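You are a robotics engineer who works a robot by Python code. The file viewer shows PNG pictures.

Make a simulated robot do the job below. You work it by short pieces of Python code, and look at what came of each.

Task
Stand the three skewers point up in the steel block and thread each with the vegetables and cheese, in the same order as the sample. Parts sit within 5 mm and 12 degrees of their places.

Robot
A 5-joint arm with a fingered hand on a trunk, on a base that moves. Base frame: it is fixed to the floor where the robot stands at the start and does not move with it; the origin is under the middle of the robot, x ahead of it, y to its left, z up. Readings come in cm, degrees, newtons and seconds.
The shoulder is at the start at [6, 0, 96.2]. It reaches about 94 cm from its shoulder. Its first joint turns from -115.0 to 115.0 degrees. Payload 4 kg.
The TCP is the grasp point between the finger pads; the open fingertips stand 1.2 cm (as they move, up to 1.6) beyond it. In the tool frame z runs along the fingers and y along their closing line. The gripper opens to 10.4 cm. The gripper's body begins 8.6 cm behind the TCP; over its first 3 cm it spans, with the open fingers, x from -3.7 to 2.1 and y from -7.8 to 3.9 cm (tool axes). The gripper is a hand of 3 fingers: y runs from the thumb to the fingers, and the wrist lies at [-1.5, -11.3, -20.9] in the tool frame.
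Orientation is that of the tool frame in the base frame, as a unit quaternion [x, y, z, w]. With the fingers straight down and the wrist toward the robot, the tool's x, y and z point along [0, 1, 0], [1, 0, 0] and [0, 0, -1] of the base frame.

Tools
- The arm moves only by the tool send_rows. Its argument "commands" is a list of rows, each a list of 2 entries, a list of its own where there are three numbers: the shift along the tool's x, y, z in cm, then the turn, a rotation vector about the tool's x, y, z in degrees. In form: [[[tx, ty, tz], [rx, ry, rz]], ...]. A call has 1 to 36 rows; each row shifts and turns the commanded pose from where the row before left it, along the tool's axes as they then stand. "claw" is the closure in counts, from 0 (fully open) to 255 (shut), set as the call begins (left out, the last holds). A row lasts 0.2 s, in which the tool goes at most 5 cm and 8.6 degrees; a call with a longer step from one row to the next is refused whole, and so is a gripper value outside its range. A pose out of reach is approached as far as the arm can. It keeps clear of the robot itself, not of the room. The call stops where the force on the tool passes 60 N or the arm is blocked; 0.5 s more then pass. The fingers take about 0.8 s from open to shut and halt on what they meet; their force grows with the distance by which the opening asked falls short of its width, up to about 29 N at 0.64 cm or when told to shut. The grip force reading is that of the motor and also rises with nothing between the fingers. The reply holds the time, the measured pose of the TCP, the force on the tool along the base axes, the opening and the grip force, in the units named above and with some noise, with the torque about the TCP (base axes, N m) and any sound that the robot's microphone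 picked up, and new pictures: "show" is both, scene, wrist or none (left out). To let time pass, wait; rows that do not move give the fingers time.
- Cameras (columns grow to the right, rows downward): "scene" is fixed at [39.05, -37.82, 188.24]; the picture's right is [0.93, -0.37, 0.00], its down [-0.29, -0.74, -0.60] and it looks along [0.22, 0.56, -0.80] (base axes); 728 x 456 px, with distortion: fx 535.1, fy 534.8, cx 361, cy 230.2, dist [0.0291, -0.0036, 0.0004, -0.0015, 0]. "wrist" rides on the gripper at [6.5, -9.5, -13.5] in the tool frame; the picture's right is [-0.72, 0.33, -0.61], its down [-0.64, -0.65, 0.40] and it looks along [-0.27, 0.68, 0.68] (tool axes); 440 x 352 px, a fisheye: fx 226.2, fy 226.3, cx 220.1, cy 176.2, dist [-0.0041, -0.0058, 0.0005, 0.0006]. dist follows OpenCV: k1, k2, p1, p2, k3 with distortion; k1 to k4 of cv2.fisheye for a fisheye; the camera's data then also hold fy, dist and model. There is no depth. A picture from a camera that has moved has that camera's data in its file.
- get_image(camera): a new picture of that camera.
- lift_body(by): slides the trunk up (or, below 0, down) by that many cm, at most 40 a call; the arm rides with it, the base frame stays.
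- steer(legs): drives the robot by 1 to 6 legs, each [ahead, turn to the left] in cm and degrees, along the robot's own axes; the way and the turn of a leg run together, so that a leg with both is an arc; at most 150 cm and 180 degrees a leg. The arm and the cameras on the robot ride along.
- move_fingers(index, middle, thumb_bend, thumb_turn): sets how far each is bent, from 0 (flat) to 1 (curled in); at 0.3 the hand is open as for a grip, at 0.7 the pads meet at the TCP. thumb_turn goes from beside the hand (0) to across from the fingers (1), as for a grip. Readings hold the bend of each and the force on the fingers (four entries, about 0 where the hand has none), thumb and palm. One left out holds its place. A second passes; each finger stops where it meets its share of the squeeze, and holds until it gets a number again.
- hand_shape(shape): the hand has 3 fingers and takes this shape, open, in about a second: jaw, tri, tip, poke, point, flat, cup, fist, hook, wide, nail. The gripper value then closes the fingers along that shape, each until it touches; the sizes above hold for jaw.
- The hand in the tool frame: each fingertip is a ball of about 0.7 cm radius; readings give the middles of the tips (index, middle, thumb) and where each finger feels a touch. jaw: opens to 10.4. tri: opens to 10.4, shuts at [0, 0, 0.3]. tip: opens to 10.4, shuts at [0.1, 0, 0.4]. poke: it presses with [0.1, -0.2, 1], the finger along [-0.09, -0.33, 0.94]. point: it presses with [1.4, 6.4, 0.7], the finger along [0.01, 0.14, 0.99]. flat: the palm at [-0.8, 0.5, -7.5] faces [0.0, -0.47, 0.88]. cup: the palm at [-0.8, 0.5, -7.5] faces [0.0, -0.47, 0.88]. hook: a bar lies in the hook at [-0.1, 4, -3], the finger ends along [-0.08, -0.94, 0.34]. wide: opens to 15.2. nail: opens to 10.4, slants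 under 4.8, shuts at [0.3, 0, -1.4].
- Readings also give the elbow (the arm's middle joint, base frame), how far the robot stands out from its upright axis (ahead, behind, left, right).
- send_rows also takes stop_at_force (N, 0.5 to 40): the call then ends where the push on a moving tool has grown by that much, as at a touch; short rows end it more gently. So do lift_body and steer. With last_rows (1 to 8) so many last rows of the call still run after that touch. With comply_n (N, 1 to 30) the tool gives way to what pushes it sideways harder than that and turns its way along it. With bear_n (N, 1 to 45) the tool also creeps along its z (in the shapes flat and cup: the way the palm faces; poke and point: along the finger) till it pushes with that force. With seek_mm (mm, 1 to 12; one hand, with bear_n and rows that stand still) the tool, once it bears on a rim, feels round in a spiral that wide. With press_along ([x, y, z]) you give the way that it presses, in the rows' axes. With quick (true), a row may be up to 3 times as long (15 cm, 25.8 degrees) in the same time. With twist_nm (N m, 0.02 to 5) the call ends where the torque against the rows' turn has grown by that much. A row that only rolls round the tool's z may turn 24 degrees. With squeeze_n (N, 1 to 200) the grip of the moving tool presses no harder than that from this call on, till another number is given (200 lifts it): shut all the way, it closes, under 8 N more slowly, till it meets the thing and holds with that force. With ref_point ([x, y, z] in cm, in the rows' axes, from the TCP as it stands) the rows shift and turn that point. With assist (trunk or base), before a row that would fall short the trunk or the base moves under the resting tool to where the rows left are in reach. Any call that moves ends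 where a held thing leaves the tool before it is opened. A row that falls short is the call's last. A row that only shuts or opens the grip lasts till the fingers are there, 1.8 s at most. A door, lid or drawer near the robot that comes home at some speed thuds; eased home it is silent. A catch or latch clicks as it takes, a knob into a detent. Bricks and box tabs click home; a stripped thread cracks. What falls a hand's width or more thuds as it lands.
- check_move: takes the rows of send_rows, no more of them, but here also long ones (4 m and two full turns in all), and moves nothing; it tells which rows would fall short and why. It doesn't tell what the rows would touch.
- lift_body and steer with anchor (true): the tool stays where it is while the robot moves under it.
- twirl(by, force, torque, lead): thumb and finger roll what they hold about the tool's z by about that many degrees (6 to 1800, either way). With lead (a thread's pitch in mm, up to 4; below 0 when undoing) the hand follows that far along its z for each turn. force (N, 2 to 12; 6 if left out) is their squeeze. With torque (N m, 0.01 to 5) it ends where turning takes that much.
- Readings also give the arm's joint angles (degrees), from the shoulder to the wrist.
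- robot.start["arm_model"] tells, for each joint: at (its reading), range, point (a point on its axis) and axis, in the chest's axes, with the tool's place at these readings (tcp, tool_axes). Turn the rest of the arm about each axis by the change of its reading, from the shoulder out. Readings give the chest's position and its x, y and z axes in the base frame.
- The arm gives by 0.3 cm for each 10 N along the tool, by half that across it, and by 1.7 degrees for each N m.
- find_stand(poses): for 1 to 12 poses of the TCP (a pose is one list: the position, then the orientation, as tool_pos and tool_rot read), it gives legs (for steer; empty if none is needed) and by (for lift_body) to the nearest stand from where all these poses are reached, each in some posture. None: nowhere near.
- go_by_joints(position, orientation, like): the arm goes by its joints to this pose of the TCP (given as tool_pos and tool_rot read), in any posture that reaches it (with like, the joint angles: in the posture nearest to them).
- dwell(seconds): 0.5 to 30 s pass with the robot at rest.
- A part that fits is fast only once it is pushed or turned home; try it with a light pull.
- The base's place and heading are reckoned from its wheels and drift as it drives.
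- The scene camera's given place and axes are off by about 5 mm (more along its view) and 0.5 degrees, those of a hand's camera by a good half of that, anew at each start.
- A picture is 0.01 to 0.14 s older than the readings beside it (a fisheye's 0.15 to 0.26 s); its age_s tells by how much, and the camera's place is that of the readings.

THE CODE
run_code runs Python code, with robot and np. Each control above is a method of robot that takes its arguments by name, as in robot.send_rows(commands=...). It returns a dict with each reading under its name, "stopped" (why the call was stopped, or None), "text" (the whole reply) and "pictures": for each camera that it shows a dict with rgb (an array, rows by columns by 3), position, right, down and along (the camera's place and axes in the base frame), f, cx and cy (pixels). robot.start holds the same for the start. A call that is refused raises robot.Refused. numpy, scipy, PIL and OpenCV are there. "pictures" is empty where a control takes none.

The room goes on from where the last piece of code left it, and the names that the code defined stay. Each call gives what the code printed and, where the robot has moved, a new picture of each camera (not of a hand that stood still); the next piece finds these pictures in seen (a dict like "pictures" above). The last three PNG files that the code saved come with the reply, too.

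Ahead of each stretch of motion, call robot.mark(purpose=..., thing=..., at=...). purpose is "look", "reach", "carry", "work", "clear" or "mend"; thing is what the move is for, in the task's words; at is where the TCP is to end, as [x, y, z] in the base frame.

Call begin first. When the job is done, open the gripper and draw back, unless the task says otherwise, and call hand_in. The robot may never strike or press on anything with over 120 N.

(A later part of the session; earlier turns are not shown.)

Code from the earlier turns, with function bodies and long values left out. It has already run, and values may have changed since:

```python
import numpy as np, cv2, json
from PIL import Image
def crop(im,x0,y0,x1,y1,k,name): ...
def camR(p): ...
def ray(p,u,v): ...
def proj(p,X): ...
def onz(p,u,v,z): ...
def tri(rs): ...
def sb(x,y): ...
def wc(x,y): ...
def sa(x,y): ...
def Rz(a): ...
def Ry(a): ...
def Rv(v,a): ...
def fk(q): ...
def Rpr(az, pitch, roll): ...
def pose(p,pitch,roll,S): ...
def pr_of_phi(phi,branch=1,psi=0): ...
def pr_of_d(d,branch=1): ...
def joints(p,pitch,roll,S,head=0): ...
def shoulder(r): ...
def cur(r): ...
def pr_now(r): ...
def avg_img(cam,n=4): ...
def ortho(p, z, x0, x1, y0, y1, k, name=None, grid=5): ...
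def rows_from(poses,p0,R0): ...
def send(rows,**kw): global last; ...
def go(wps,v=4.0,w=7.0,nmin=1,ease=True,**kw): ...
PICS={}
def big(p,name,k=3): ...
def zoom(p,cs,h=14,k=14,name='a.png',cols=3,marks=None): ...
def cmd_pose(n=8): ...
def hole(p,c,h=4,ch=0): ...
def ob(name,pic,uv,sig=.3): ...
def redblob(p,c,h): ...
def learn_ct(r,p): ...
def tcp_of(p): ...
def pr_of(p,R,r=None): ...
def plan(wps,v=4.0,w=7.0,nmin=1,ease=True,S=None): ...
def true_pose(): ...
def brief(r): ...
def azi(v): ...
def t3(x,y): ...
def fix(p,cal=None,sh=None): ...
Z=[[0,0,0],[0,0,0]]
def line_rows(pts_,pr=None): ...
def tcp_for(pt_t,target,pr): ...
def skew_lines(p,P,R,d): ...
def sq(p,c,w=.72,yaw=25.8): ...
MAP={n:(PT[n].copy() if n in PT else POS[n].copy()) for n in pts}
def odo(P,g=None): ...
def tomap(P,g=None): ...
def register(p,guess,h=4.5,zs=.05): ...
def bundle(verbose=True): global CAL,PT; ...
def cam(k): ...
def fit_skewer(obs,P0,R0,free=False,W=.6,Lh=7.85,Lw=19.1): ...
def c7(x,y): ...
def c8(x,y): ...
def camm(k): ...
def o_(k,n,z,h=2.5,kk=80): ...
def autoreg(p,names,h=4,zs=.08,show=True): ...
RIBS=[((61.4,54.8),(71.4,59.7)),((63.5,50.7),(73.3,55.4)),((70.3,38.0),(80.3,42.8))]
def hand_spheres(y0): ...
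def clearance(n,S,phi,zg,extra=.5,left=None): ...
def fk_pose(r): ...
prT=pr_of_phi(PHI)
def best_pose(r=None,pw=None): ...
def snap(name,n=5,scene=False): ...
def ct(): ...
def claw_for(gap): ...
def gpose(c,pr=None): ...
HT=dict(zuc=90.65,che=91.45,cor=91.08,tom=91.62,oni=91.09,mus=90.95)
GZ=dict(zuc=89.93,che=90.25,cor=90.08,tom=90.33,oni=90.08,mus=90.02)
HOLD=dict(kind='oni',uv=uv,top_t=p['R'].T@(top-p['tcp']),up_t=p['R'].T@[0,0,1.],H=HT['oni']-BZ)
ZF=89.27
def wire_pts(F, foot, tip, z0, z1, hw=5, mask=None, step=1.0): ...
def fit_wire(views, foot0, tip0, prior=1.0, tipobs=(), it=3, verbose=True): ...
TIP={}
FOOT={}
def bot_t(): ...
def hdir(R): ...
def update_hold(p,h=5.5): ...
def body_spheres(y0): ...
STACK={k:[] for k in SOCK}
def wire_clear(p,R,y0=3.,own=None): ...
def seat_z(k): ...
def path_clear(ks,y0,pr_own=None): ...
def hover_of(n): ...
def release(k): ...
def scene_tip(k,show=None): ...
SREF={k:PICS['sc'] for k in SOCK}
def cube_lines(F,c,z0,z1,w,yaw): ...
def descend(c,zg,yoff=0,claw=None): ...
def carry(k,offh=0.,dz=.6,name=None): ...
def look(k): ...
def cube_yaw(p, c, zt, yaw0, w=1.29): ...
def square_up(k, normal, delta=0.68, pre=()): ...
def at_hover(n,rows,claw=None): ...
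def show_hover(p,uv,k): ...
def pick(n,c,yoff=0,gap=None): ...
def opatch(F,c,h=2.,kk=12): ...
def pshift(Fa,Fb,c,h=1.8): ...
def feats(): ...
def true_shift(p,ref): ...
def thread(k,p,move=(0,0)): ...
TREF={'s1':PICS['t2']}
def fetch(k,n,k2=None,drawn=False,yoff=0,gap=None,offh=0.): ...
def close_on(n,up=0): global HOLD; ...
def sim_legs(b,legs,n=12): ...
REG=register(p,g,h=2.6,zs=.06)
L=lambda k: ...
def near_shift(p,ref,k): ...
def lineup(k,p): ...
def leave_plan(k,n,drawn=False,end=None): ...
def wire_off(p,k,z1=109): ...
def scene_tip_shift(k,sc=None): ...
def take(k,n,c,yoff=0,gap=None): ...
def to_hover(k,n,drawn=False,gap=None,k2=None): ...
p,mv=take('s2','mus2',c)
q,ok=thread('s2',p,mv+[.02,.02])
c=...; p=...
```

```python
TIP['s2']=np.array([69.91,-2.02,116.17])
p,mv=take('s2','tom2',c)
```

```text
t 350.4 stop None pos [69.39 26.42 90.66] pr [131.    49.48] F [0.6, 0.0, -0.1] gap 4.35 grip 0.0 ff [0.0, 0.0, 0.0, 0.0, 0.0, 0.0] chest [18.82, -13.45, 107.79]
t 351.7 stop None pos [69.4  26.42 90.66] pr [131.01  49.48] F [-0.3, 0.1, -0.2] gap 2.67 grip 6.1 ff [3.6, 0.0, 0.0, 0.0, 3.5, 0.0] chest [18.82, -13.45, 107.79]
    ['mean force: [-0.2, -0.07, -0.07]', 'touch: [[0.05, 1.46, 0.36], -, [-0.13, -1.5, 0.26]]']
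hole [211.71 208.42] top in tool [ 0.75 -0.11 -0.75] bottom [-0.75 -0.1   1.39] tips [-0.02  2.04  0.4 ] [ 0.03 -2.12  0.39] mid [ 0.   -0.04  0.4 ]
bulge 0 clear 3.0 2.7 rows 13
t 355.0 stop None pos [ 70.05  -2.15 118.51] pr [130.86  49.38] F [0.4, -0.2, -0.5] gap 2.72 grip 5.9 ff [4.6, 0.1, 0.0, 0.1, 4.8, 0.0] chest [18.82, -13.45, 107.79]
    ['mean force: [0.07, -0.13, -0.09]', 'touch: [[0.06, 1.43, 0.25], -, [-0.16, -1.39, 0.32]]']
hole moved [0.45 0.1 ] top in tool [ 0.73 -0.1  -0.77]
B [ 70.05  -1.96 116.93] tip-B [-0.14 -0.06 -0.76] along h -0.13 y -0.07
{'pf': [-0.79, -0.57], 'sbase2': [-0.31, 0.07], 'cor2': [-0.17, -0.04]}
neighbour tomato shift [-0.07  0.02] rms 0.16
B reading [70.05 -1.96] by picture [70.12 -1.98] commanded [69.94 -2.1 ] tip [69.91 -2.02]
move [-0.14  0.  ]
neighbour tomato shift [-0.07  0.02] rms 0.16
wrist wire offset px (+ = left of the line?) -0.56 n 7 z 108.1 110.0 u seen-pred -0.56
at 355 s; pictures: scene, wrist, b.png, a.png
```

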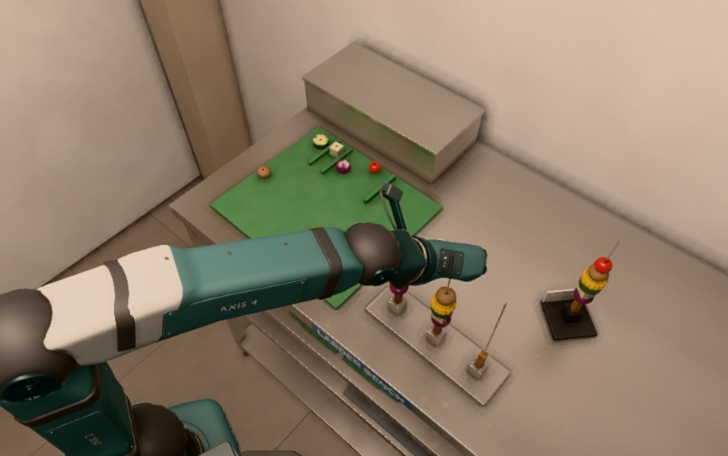

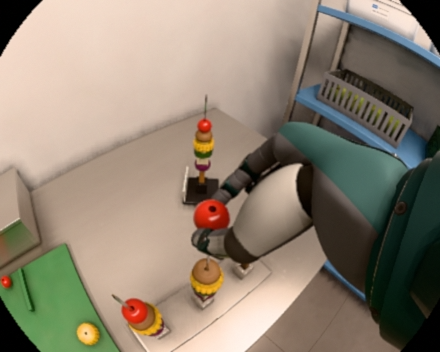

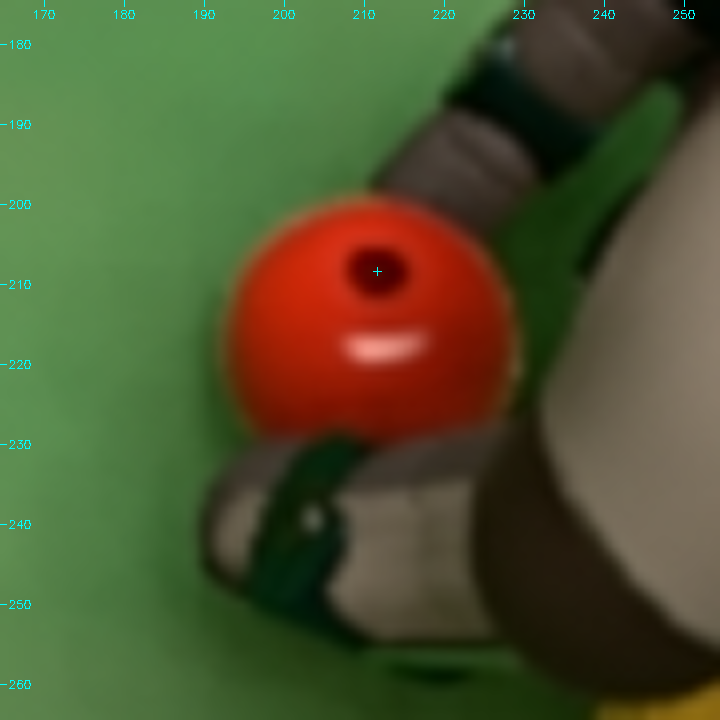

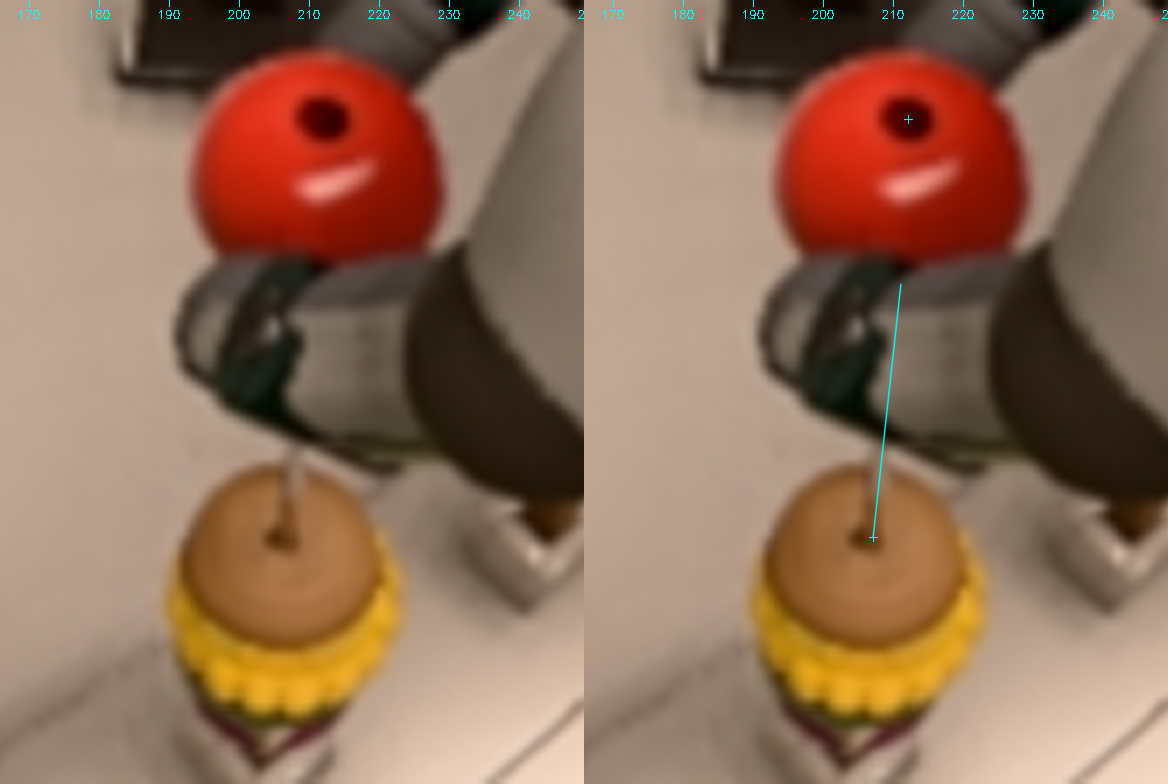

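```python
q,ok=thread('s2',p,mv+[.03,.03]);print(ok)
if ok: p,c=to_hover('s2','oni2')
```

```text
t 361.4 stop stopped in row 22: the force on the tool changed by as much as was asked; the commanded pose now lies on the row's line, as far along as the tool got pos [ 69.9   -2.17 108.65] pr [130.85  49.33] F [0.2, -0.1, 1.3] gap 2.72 grip 6.6 ff [5.1, 0.1, 0.0, 0.0, 5.3, 0.1] chest [18.8, -13.46, 107.79]
    ['touch: [[-0.01, 1.36, 0.21], -, [0.02, -1.36, 0.31]]', "stopped in row 22: the force on the tool changed by as much as was asked; the commanded pose now lies on the row's line, as far along as the tool got"]
B [ 69.87  -1.93 107.03] seat 107.34 [-0.02, -0.02, -0.01]
True
t 362.7 stop None pos [ 69.91  -2.16 108.62] pr [130.85  49.32] F [0.1, 0.4, 0.4] gap 4.64 grip 0.1 ff [0.0, 0.1, 0.1, 0.0, 0.1, 0.0] chest [18.81, -13.46, 107.79]
    ['mean force: [-0.02, 0.13, 0.62]']
(120.6, 7, 0.5) clear [0.2 2.  2.1 1.9 2.5 2.6] [3.9 1.9 5. ] rows 19 every row is in reach
t 367.0 stop None pos [70.06 47.55 93.21] pr [130.92  49.52] F [-0.5, -0.4, 0.0] gap 4.65 grip 0.0 ff [0.0, 0.0, 0.0, 0.0, 0.1, 0.0] chest [18.82, -13.45, 107.79]
    ['mean force: [0.16, 0.3, 0.23]']
hole [208.85 226.71] [70.23 48.07 91.09] map [70.1  47.97 91.14]
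scene wire offsets px: n 10 upper -0.46 lower None
tip shift px [0.02 0.52] cm [-0.04 -0.09] rms 0.26
yaz 8 reach 58.9 rib1 1.01 tom1 1.07
at 367 s; pictures: scene, wrist, b.png, a.png
```

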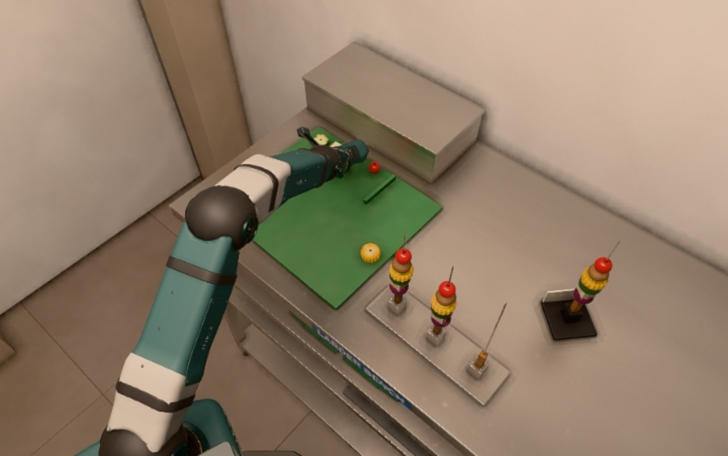

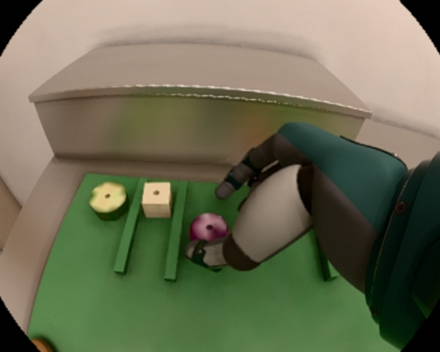

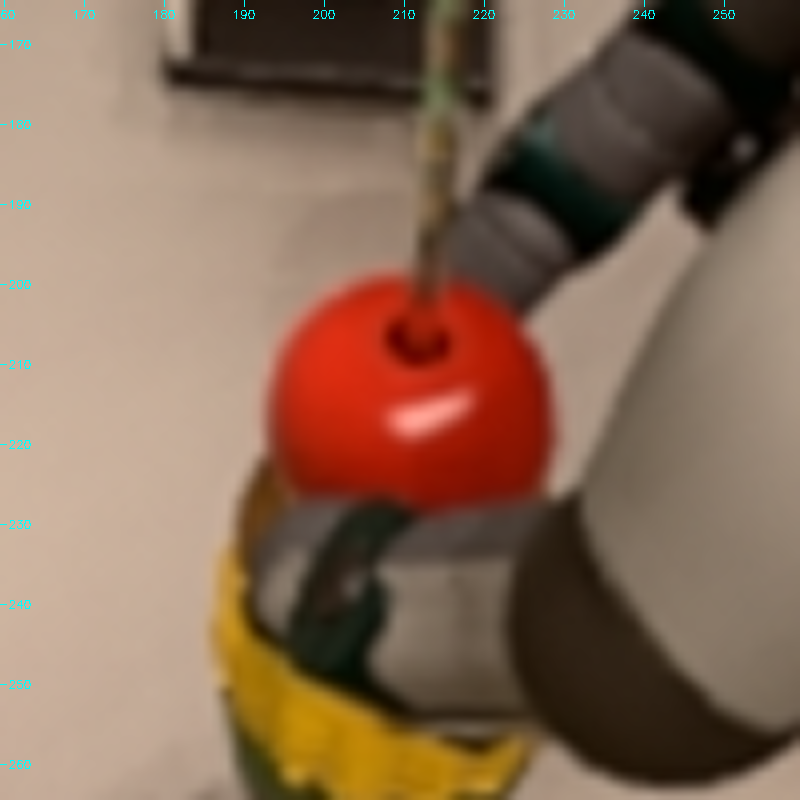

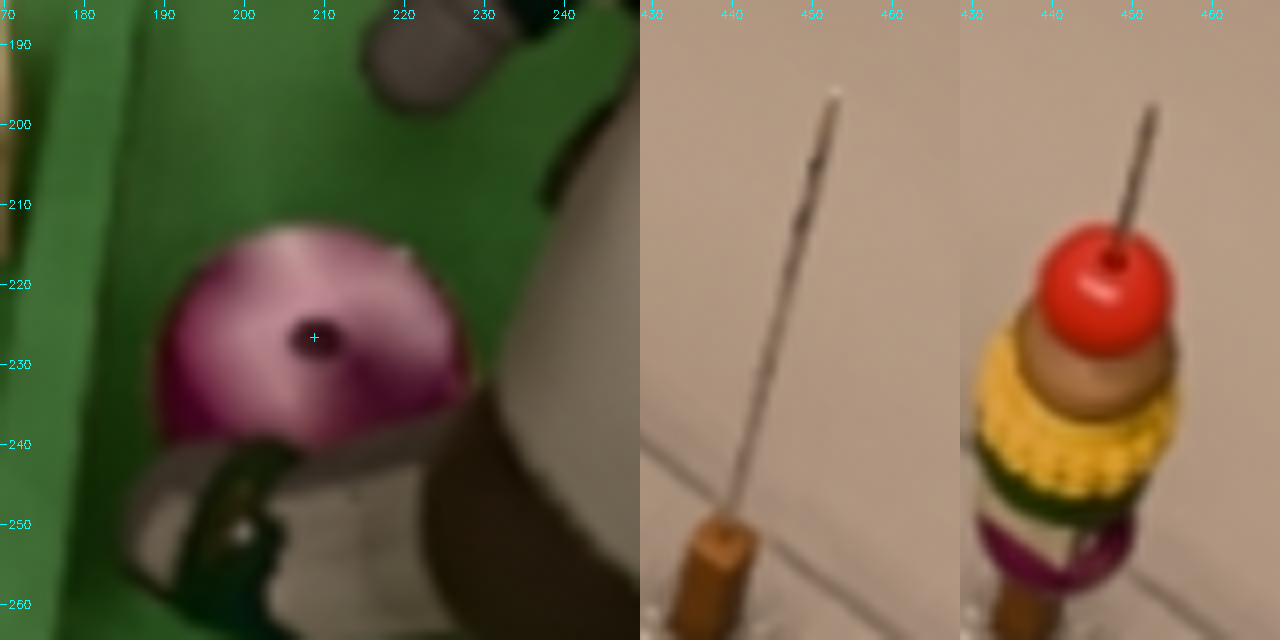

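```python
print(STACK);SREF['s3']=scene_tip('s3')
p=pick('oni2',c);k='s3'
if p is not None:
    p=carry('s3',offh=2.8,dz=1.1)
    if p is not None:
        F=fix(p);u0=proj(F,TIP[k]);print(u0,'s2 tip',proj(F,TIP['s2']))
        a=zoom(p,[u0+[5,15]],h=30,k=10,name=None,cols=1);b=zoom(p,[u0+[5,15]],h=30,k=10,name=None,cols=1,marks=[proj(F,np.linspace(FOOT[k],TIP[k],20)),u0]);Image.fromarray(np.hstack([a,b])).save('c.png')
```

```text
{'s1': ['oni', 'che', 'zuc', 'cor', 'mus', 'tom'], 's2': ['oni', 'che', 'zuc', 'cor', 'mus', 'tom'], 's3': []}
scene wire offsets px: n 50 upper -0.02 lower 0.01
t 368.9 stop None pos [70.22 47.93 90.42] pr [130.78  49.65] F [-0.2, -0.1, -0.1] gap 4.76 grip 0.0 ff [0.1, 0.0, 0.0, 0.1, 0.0, 0.0] chest [18.82, -13.45, 107.79]
t 370.0 stop None pos [70.23 47.92 90.42] pr [130.77  49.65] F [0.0, -0.8, 0.6] gap 3.46 grip 6.0 ff [4.2, 0.0, 0.0, 0.1, 4.1, 0.0] chest [18.82, -13.45, 107.79]
    ['mean force: [-0.24, 0.17, 0.19]', 'touch: [[-0.06, 1.79, 0.45], -, [-0.18, -2.02, 0.3]]']
hole [211.34 211.34] top in tool [ 0.56 -0.14 -0.48] bottom [-0.65 -0.14  1.23] tips [0.   2.33 0.33] [ 0.03 -2.53  0.4 ] mid [ 0.01 -0.1   0.36]
bulge 0 clear 2.3 2.2 rows 19
t 374.4 stop None pos [ 72.18 -12.81 118.93] pr [130.97  49.74] F [0.1, 0.5, -0.5] gap 3.37 grip 6.1 ff [5.3, 0.1, 0.0, 0.0, 5.2, 0.0] chest [18.81, -13.45, 107.79]
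    ['mean force: [0.21, -0.71, -0.27]', 'touch: [[-0.02, 1.79, 0.5], -, [-0.09, -1.99, 0.26]]']
hole moved [-0.13  0.68] top in tool [ 0.55 -0.2  -0.48]
B [ 72.25 -12.7  117.45] tip-B [ 2.    1.84 -1.28] along h 2.71 y 0.02
[181.34 223.22] s2 tip [101.02 299.69]
at 374 s; pictures: scene, wrist, b.png, a.png, c.png
```

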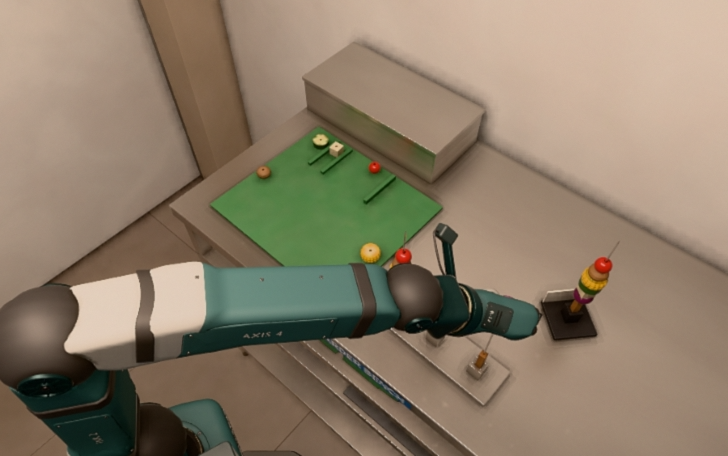

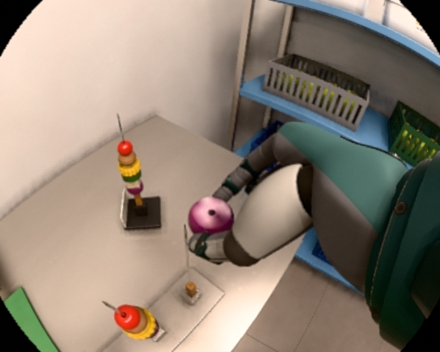

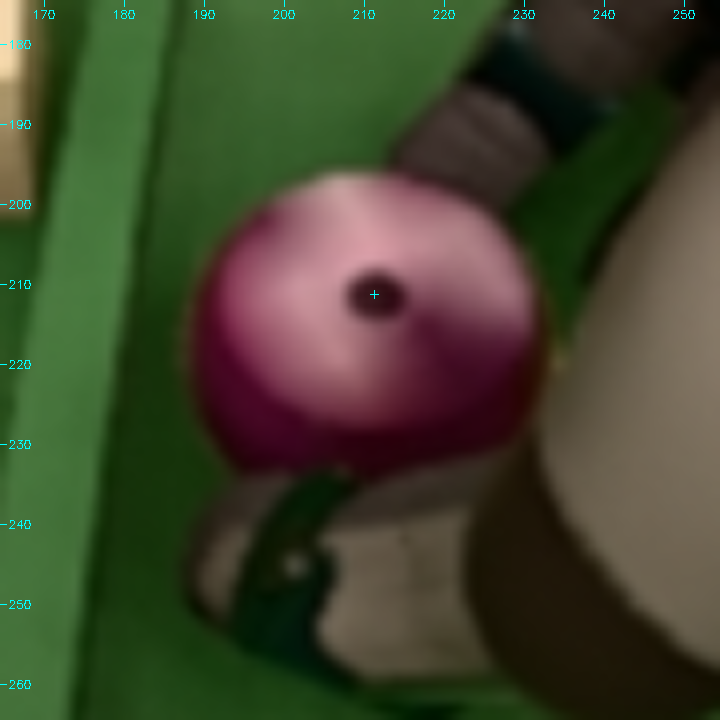

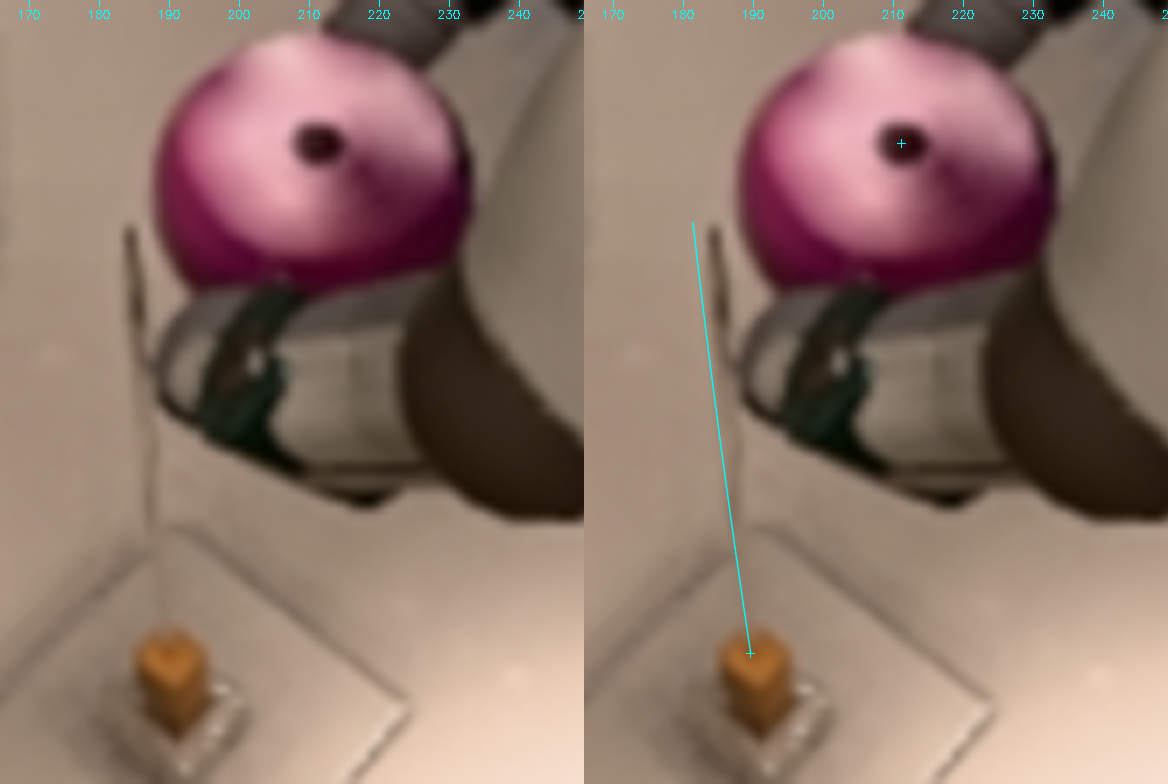

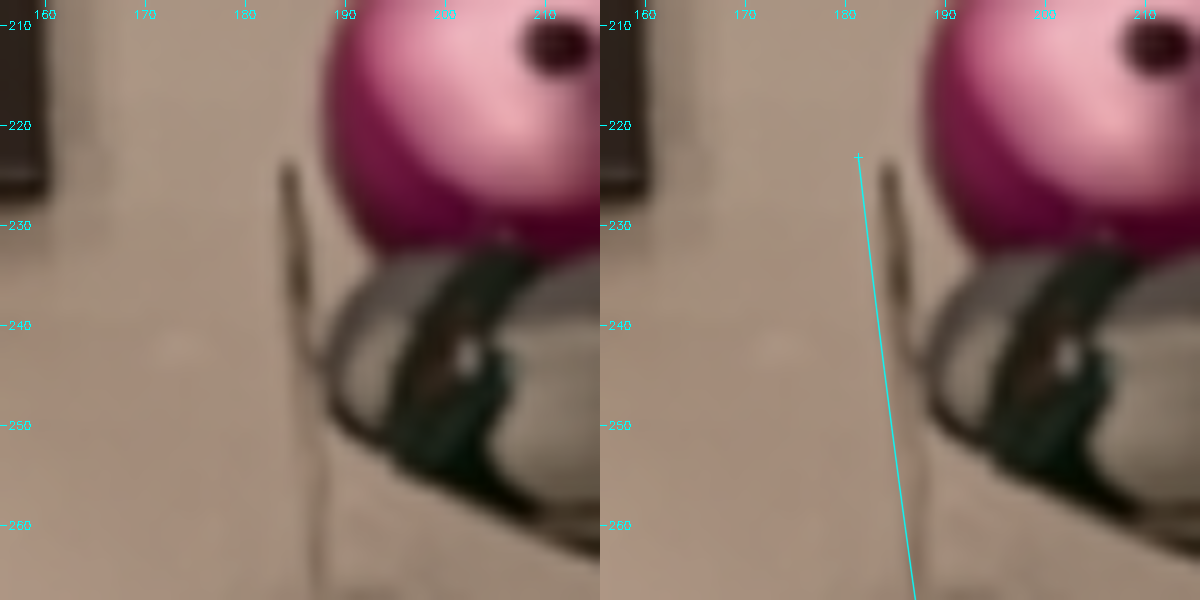

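```python
t_new=onz(F,184.3,223.6,116.17);hd=onz(F,190.1,284.8,ZF+7.85);print('tip',t_new,'old',TIP['s3'],'handle top',hd)
ft,tp=fit_wire([(F,98.5,115.5,5,None),(cam(SREF['s3']),98.5,115.3,4,None)],FOOT['s3'],t_new)
TIP['s3']=np.r_[.8*t_new[:2]+.2*tp[:2],116.17];FOOT['s3']=np.r_[.5*ft[:2]+.5*hd[:2],ZF];print(TIP['s3'],FOOT['s3']);TREF['s3']=p
def true_shift(p,ref):
    Fa,Fb=fix(ref),fix(p);out={}
    for n,c in {'sample':odo(MAP['stom'])-[0,0,.7],'sbase2':odo([95.9,-0.7,89.3])}.items():
        d,e=pshift(Fa,Fb,c)
        if e<.45: out[n]=d
    print({n:d.round(2).tolist() for n,d in out.items()});return np.zeros(2)
Q,R=tcp_for(bot_t()+[0,.04,0],TIP[k]+[0,0,.8],prT);rows,ks=plan([(Q,*prT)],v=1.2,nmin=3);send(rows+[Z,Z]);p=look(k);PICS['ref_s3']=p
mv=lineup(k,p);print(mv);wire_off(p,k)
print('clearance on the way down',[wire_clear(Q*[1,1,0]+[0,0,z],R,2.5,'s3') for z in (98.4,102,106,110)])
```

```text
tip [ 74.11 -11.09 116.17] old [ 74.25 -10.86 116.17] handle top [ 74.09 -11.11  97.12]
wire: foot [ 74.07 -11.08] tip [ 73.98 -11.07] n [30, 49] rms px 0.36
[ 74.08 -11.09 116.17] [ 74.08 -11.09  89.27]
t 375.7 stop None pos [ 74.06 -11.36 118.39] pr [130.99  49.28] F [0.0, 0.1, -0.8] gap 3.37 grip 5.6 ff [5.2, 0.0, 0.0, 0.0, 5.2, 0.0] chest [18.82, -13.46, 107.79]
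    ['mean force: [0.23, 0.07, -0.33]', 'touch: [[0.01, 1.81, 0.51], -, [-0.11, -1.9, 0.24]]']
hole moved [-0.02 -0.02] top in tool [ 0.55 -0.2  -0.48]
B [ 74.07 -11.09 116.95] tip-B [ 0.02  0.01 -0.78] along h 0.02 y 0.01
{'sample': [-0.14, 0.07], 'sbase2': [0.11, 0.07]}
neighbour tomato shift [0.02 0.01] rms 0.21
B reading [ 74.07 -11.09] by picture [ 74.05 -11.1 ] commanded [ 74.07 -11.1 ] tip [ 74.08 -11.09]
[0.03 0.02]
neighbour tomato shift [0.02 0.01] rms 0.21
wrist wire offset px (+ = left of the line?) -0.36 n 20 z 99.1 108.6 u seen-pred -0.36
clearance on the way down [{'s1': 9.1, 's2': 3.4, 's3': 1.4}, {'s1': 10.6, 's2': 3.9, 's3': 1.4}, {'s1': 11.6, 's2': 4.2, 's3': 1.4}, {'s1': 13.6, 's2': 4.3, 's3': 1.4}]
at 376 s; pictures: scene, wrist, a.png
```

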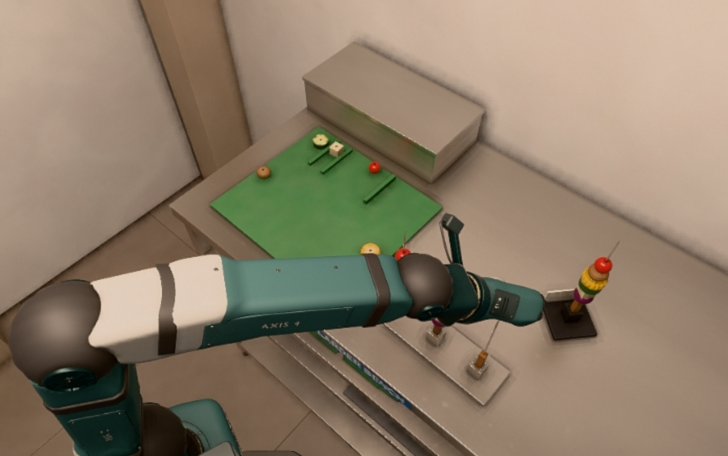

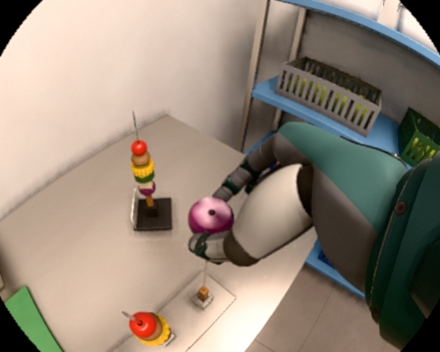

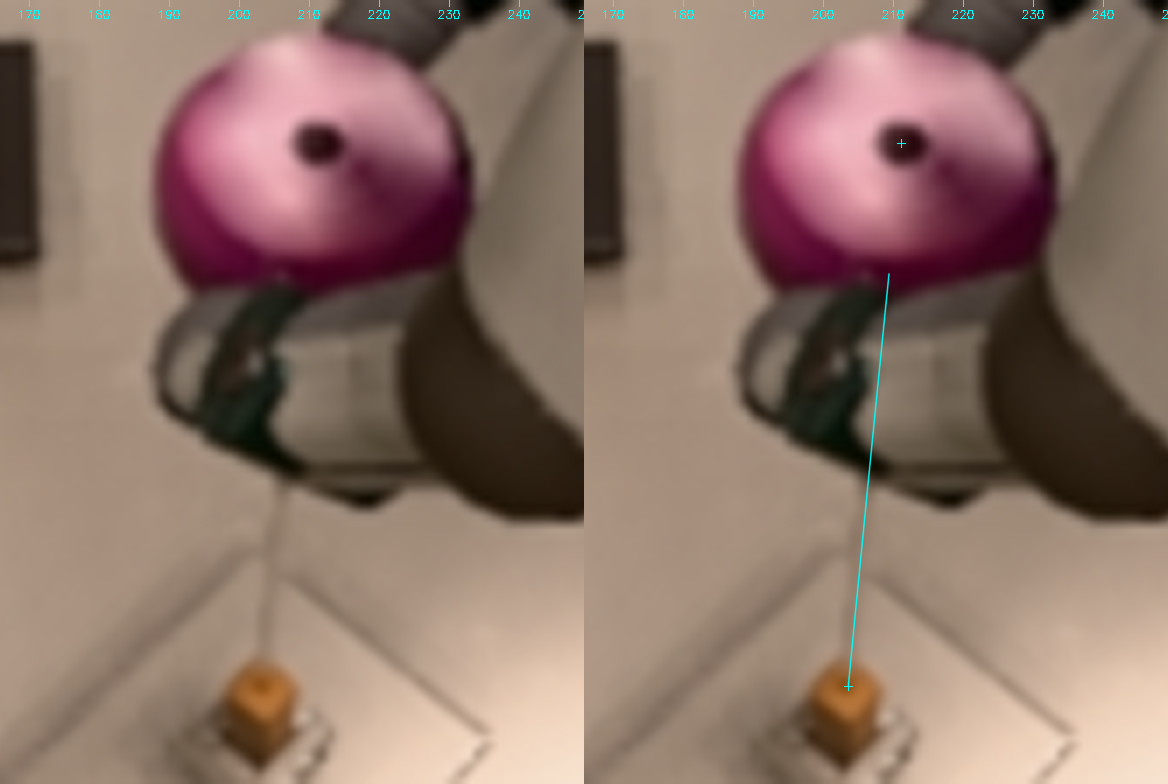

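```python
q,ok=thread('s3',p,mv+[.01,.01]);print(ok)
if ok:
    p,c=to_hover('s3','che1');print(cube_yaw(p,c,HT['che'],30),azi(p['R'][:,1]),RIBS)
```

```text
t 385.9 stop stopped in row 20: the force on the tool changed by as much as was asked; the commanded pose now lies on the row's line, as far along as the tool got pos [ 74.12 -11.32  98.68] pr [131.01  49.26] F [-0.8, 0.5, 1.4] gap 3.32 grip 5.4 ff [4.8, 0.0, 0.0, 0.0, 5.1, 0.0] chest [18.8, -13.46, 107.79]
    ['touch: [[0.11, 1.84, 0.5], -, [0.02, -1.85, 0.32]]', "stopped in row 20: the force on the tool changed by as much as was asked; the commanded pose now lies on the row's line, as far along as the tool got"]
B [ 74.17 -11.07  97.16] seat 97.12 [0.01, -0.01, -0.03]
True
t 387.0 stop None pos [ 74.14 -11.32  98.62] pr [131.02  49.25] F [-0.2, 0.3, 0.3] gap 5.11 grip 0.1 ff [0.0, 0.0, 0.0, 0.0, 0.1, 0.0] chest [18.82, -13.46, 107.79]
    ['mean force: [-0.02, -0.15, 0.8]']
(120.0, 5, 3.0) clear [0.8 2.1 2.1 2.1 2.1 2.1] [2.5 3.  1.9] rows 24 every row is in reach
t 392.4 stop None pos [70.75 53.75 93.39] pr [131.08  49.37] F [-0.5, 0.3, 0.6] gap 5.16 grip 0.1 ff [0.1, 0.1, 0.0, 0.1, 0.0, 0.0] chest [18.81, -13.46, 107.79]
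    ['mean force: [0.4, -0.6, -0.4]']
hole [208.73 224.91] [70.89 54.16 91.45] map [70.77 54.12 91.47]
scene wire offsets px: n 40 upper -0.61 lower -0.4
tip shift px [-0.14  0.03] cm [-0.02  0.  ] rms 0.08
yaz 11 reach 63.9 rib1 0.31 rib0 0.61
(array([70.91, 54.13, 29.55]), np.float64(-199.7366180419922)) 9.40464805824535 [((61.4, 54.8), (71.4, 59.7)), ((63.5, 50.7), (73.3, 55.4)), ((70.3, 38.0), (80.3, 42.8))]
at 392 s; pictures: scene, wrist, b.png, a.png
```

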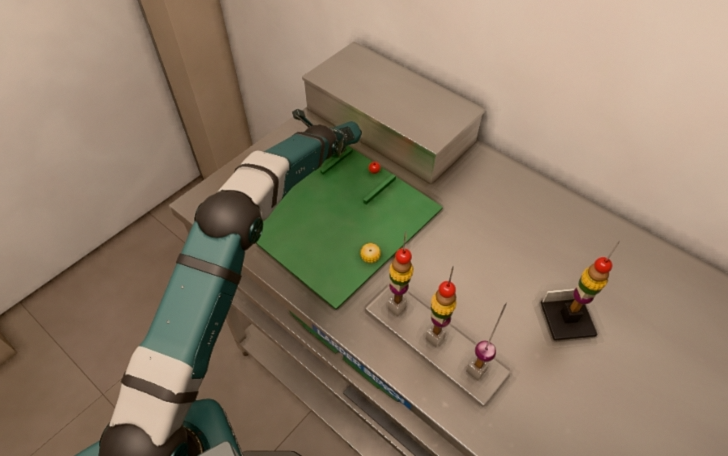

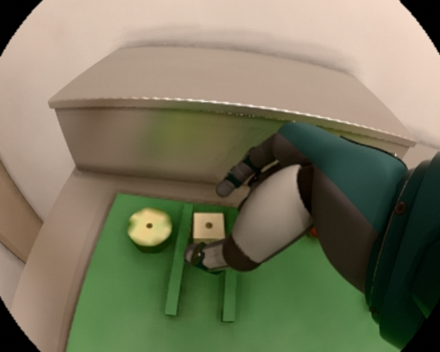

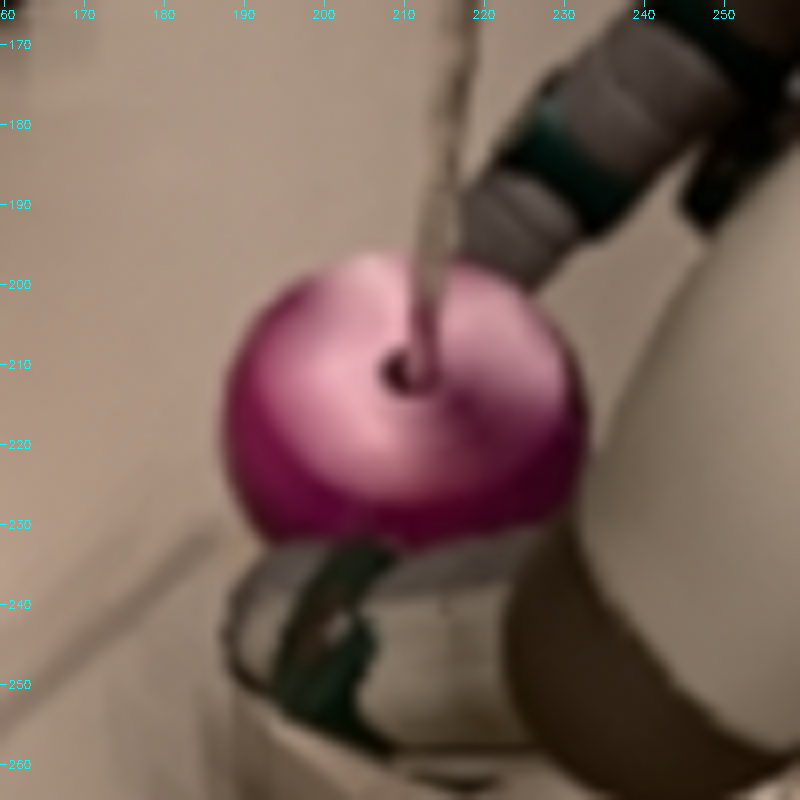

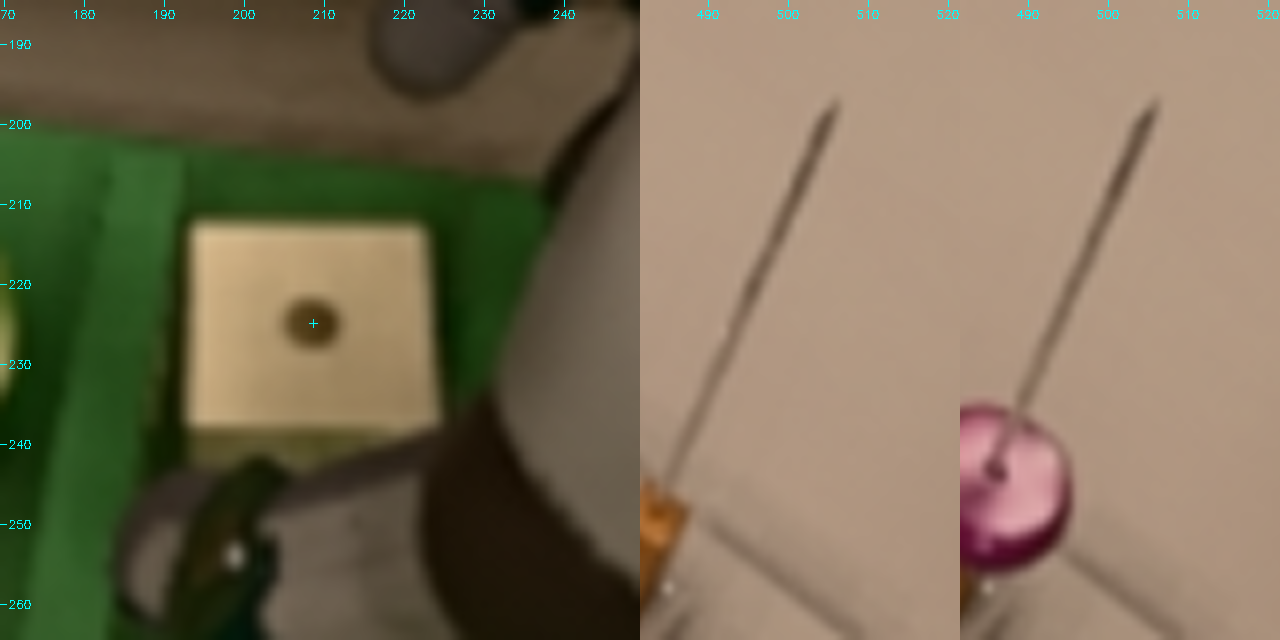

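```python
GZ['che']=90.42
p=pick('che1',c,gap=3.7)
if p is not None: print(cube_yaw(p,p['tcp']+p['R']@HOLD['top_t'],HT['che'],20),azi(p['R'][:,1]))
```

```text
t 394.1 stop None pos [70.96 54.12 90.67] pr [131.02  49.48] F [0.2, 1.0, 1.1] gap 3.84 grip 0.1 ff [0.0, 0.0, 0.1, 0.0, 0.0, 0.0] chest [18.82, -13.45, 107.79]
t 395.2 stop None pos [70.98 54.12 90.7 ] pr [131.    49.47] F [0.0, 0.0, 0.5] gap 2.75 grip 5.9 ff [3.6, 0.0, 0.1, 0.1, 3.6, 0.1] chest [18.82, -13.45, 107.79]
    ['mean force: [0.08, 0.05, -0.04]', 'touch: [[-0.15, 1.45, 0.14], -, [0.24, -1.28, 0.35]]']
hole [212.27 209.87] top in tool [ 0.59 -0.07 -0.6 ] bottom [-0.81 -0.06  1.4 ] tips [0.01 2.06 0.26] [ 0.03 -1.91  0.35] mid [0.02 0.08 0.3 ]
(array([70.89, 54.29, 29.31]), np.float64(-198.3748779296875)) 9.428112713227312
at 395 s; pictures: scene, wrist, b.png
```

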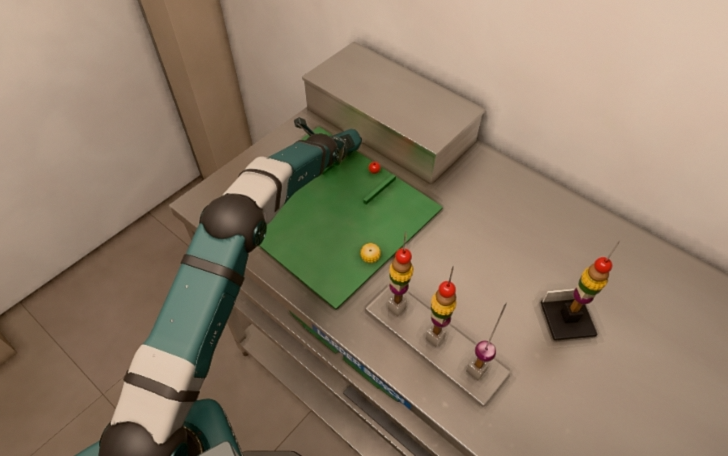

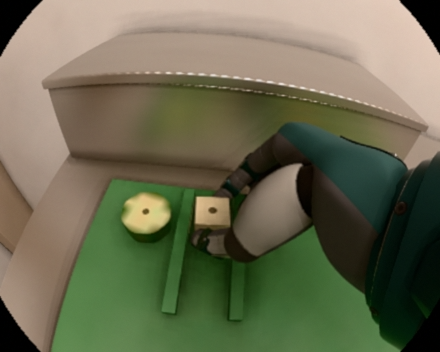

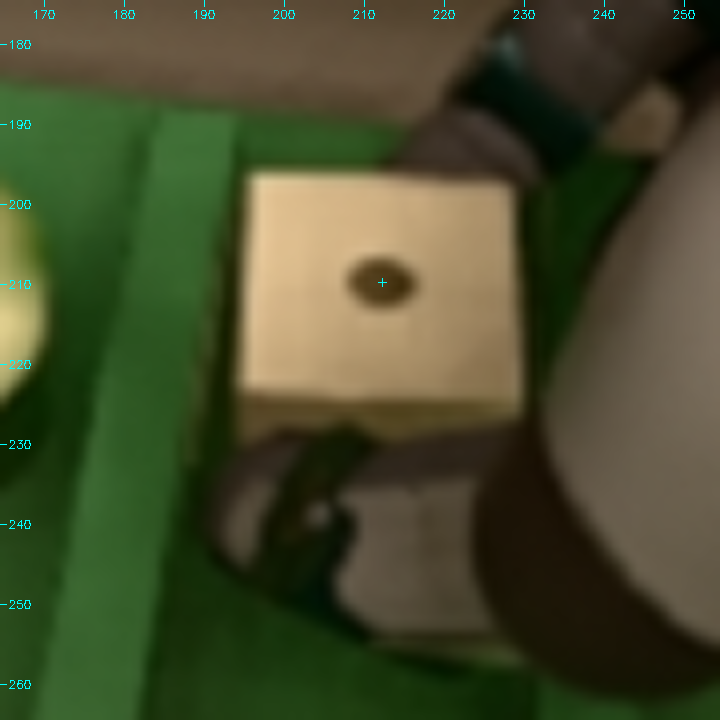

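```python
p=carry('s3',dz=.8)
if p is not None:
    mv=lineup('s3',p);print(mv);wire_off(p,'s3',111);ctop=p['tcp']+p['R']@HOLD['top_t'];print(cube_yaw(p,ctop,ctop[2],-25),azi(p['R'][:,1]))
```

```text
bulge 0 clear 2.8 2.6 rows 20
t 399.8 stop None pos [ 73.97 -11.15 118.52] pr [130.72  49.25] F [0.4, 0.2, -0.1] gap 2.48 grip 6.2 ff [4.9, 0.1, 0.0, 0.0, 4.8, 0.1] chest [18.81, -13.46, 107.79]
    ['mean force: [0.22, 0.26, -0.46]', 'touch: [[-0.09, 1.45, 0.2], -, [0.2, -1.32, 0.41]]']
hole moved [ 0.57 -1.02] top in tool [ 0.59  0.04 -0.61]
B [ 74.18 -11.1  116.84] tip-B [-0.09  0.01 -0.67] along h -0.06 y -0.08
{'sample': [0.3, -0.04], 'sbase2': [0.47, 0.04]}
neighbour tomato shift [0.21 0.01] rms 0.21
B reading [ 74.18 -11.1 ] by picture [ 73.97 -11.11] commanded [ 74.2  -11.13] tip [ 74.08 -11.09]
[0.03 0.03]
neighbour tomato shift [0.21 0.01] rms 0.21
wrist wire offset px (+ = left of the line?) -0.28 n 15 z 100.5 109.3 u seen-pred -0.28
(array([ 74.2 , -11.02, -27.25]), np.float64(-187.55441284179688)) -44.753380900691205
at 400 s; pictures: scene, wrist, a.png
```

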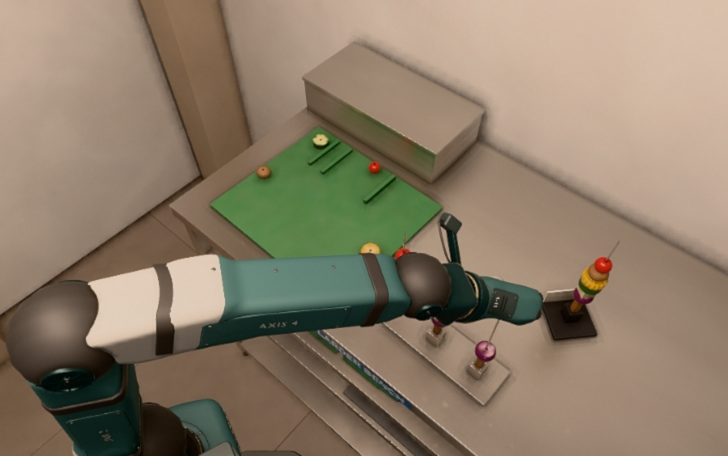

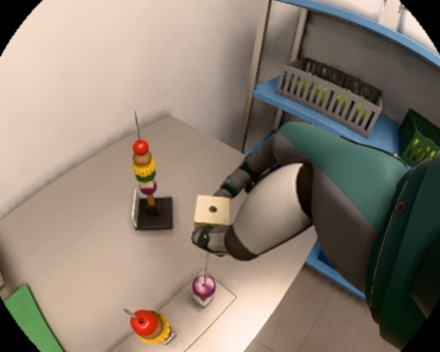

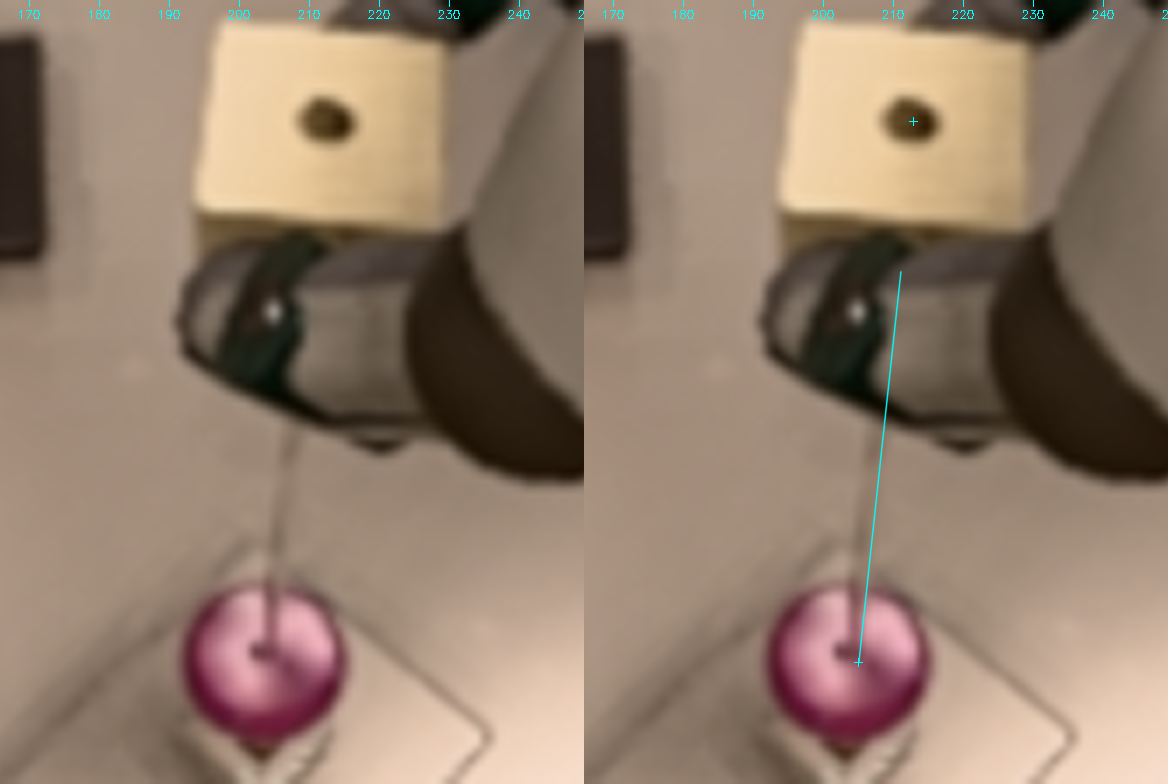

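```python
q,ok=thread('s3',p,mv+[.02,0]);print(ok)
if ok:
    ctop=q['tcp']+q['R']@HOLD['top_t'];cy=cube_yaw(q,ctop,ctop[2],-27);print(ctop,cy,'pinch',azi(q['R'][:,1]),'wanted',25.8+REG[3]-90)
```

```text
t 409.5 stop stopped in row 21: the force on the tool changed by as much as was asked; the commanded pose now lies on the row's line, as far along as the tool got pos [ 73.97 -11.19 100.75] pr [130.75  49.23] F [0.5, -0.6, 0.7] gap 2.48 grip 5.8 ff [5.1, 0.0, 0.0, 0.0, 5.1, 0.1] chest [18.81, -13.46, 107.79]
    ['touch: [[-0.02, 1.5, 0.32], -, [0.2, -1.25, 0.35]]', "stopped in row 21: the force on the tool changed by as much as was asked; the commanded pose now lies on the row's line, as far along as the tool got"]
B [ 74.19 -11.09  99.07] seat 99.21 [0.03, 0.03, 0.0]
True
[ 74.18 -11.09 101.52] (array([ 74.23, -11.06, -29.76]), np.float64(-183.5787353515625)) pinch -44.74396060018171 wanted -65.52248197779741
at 409 s; pictures: scene, wrist, b.png
```

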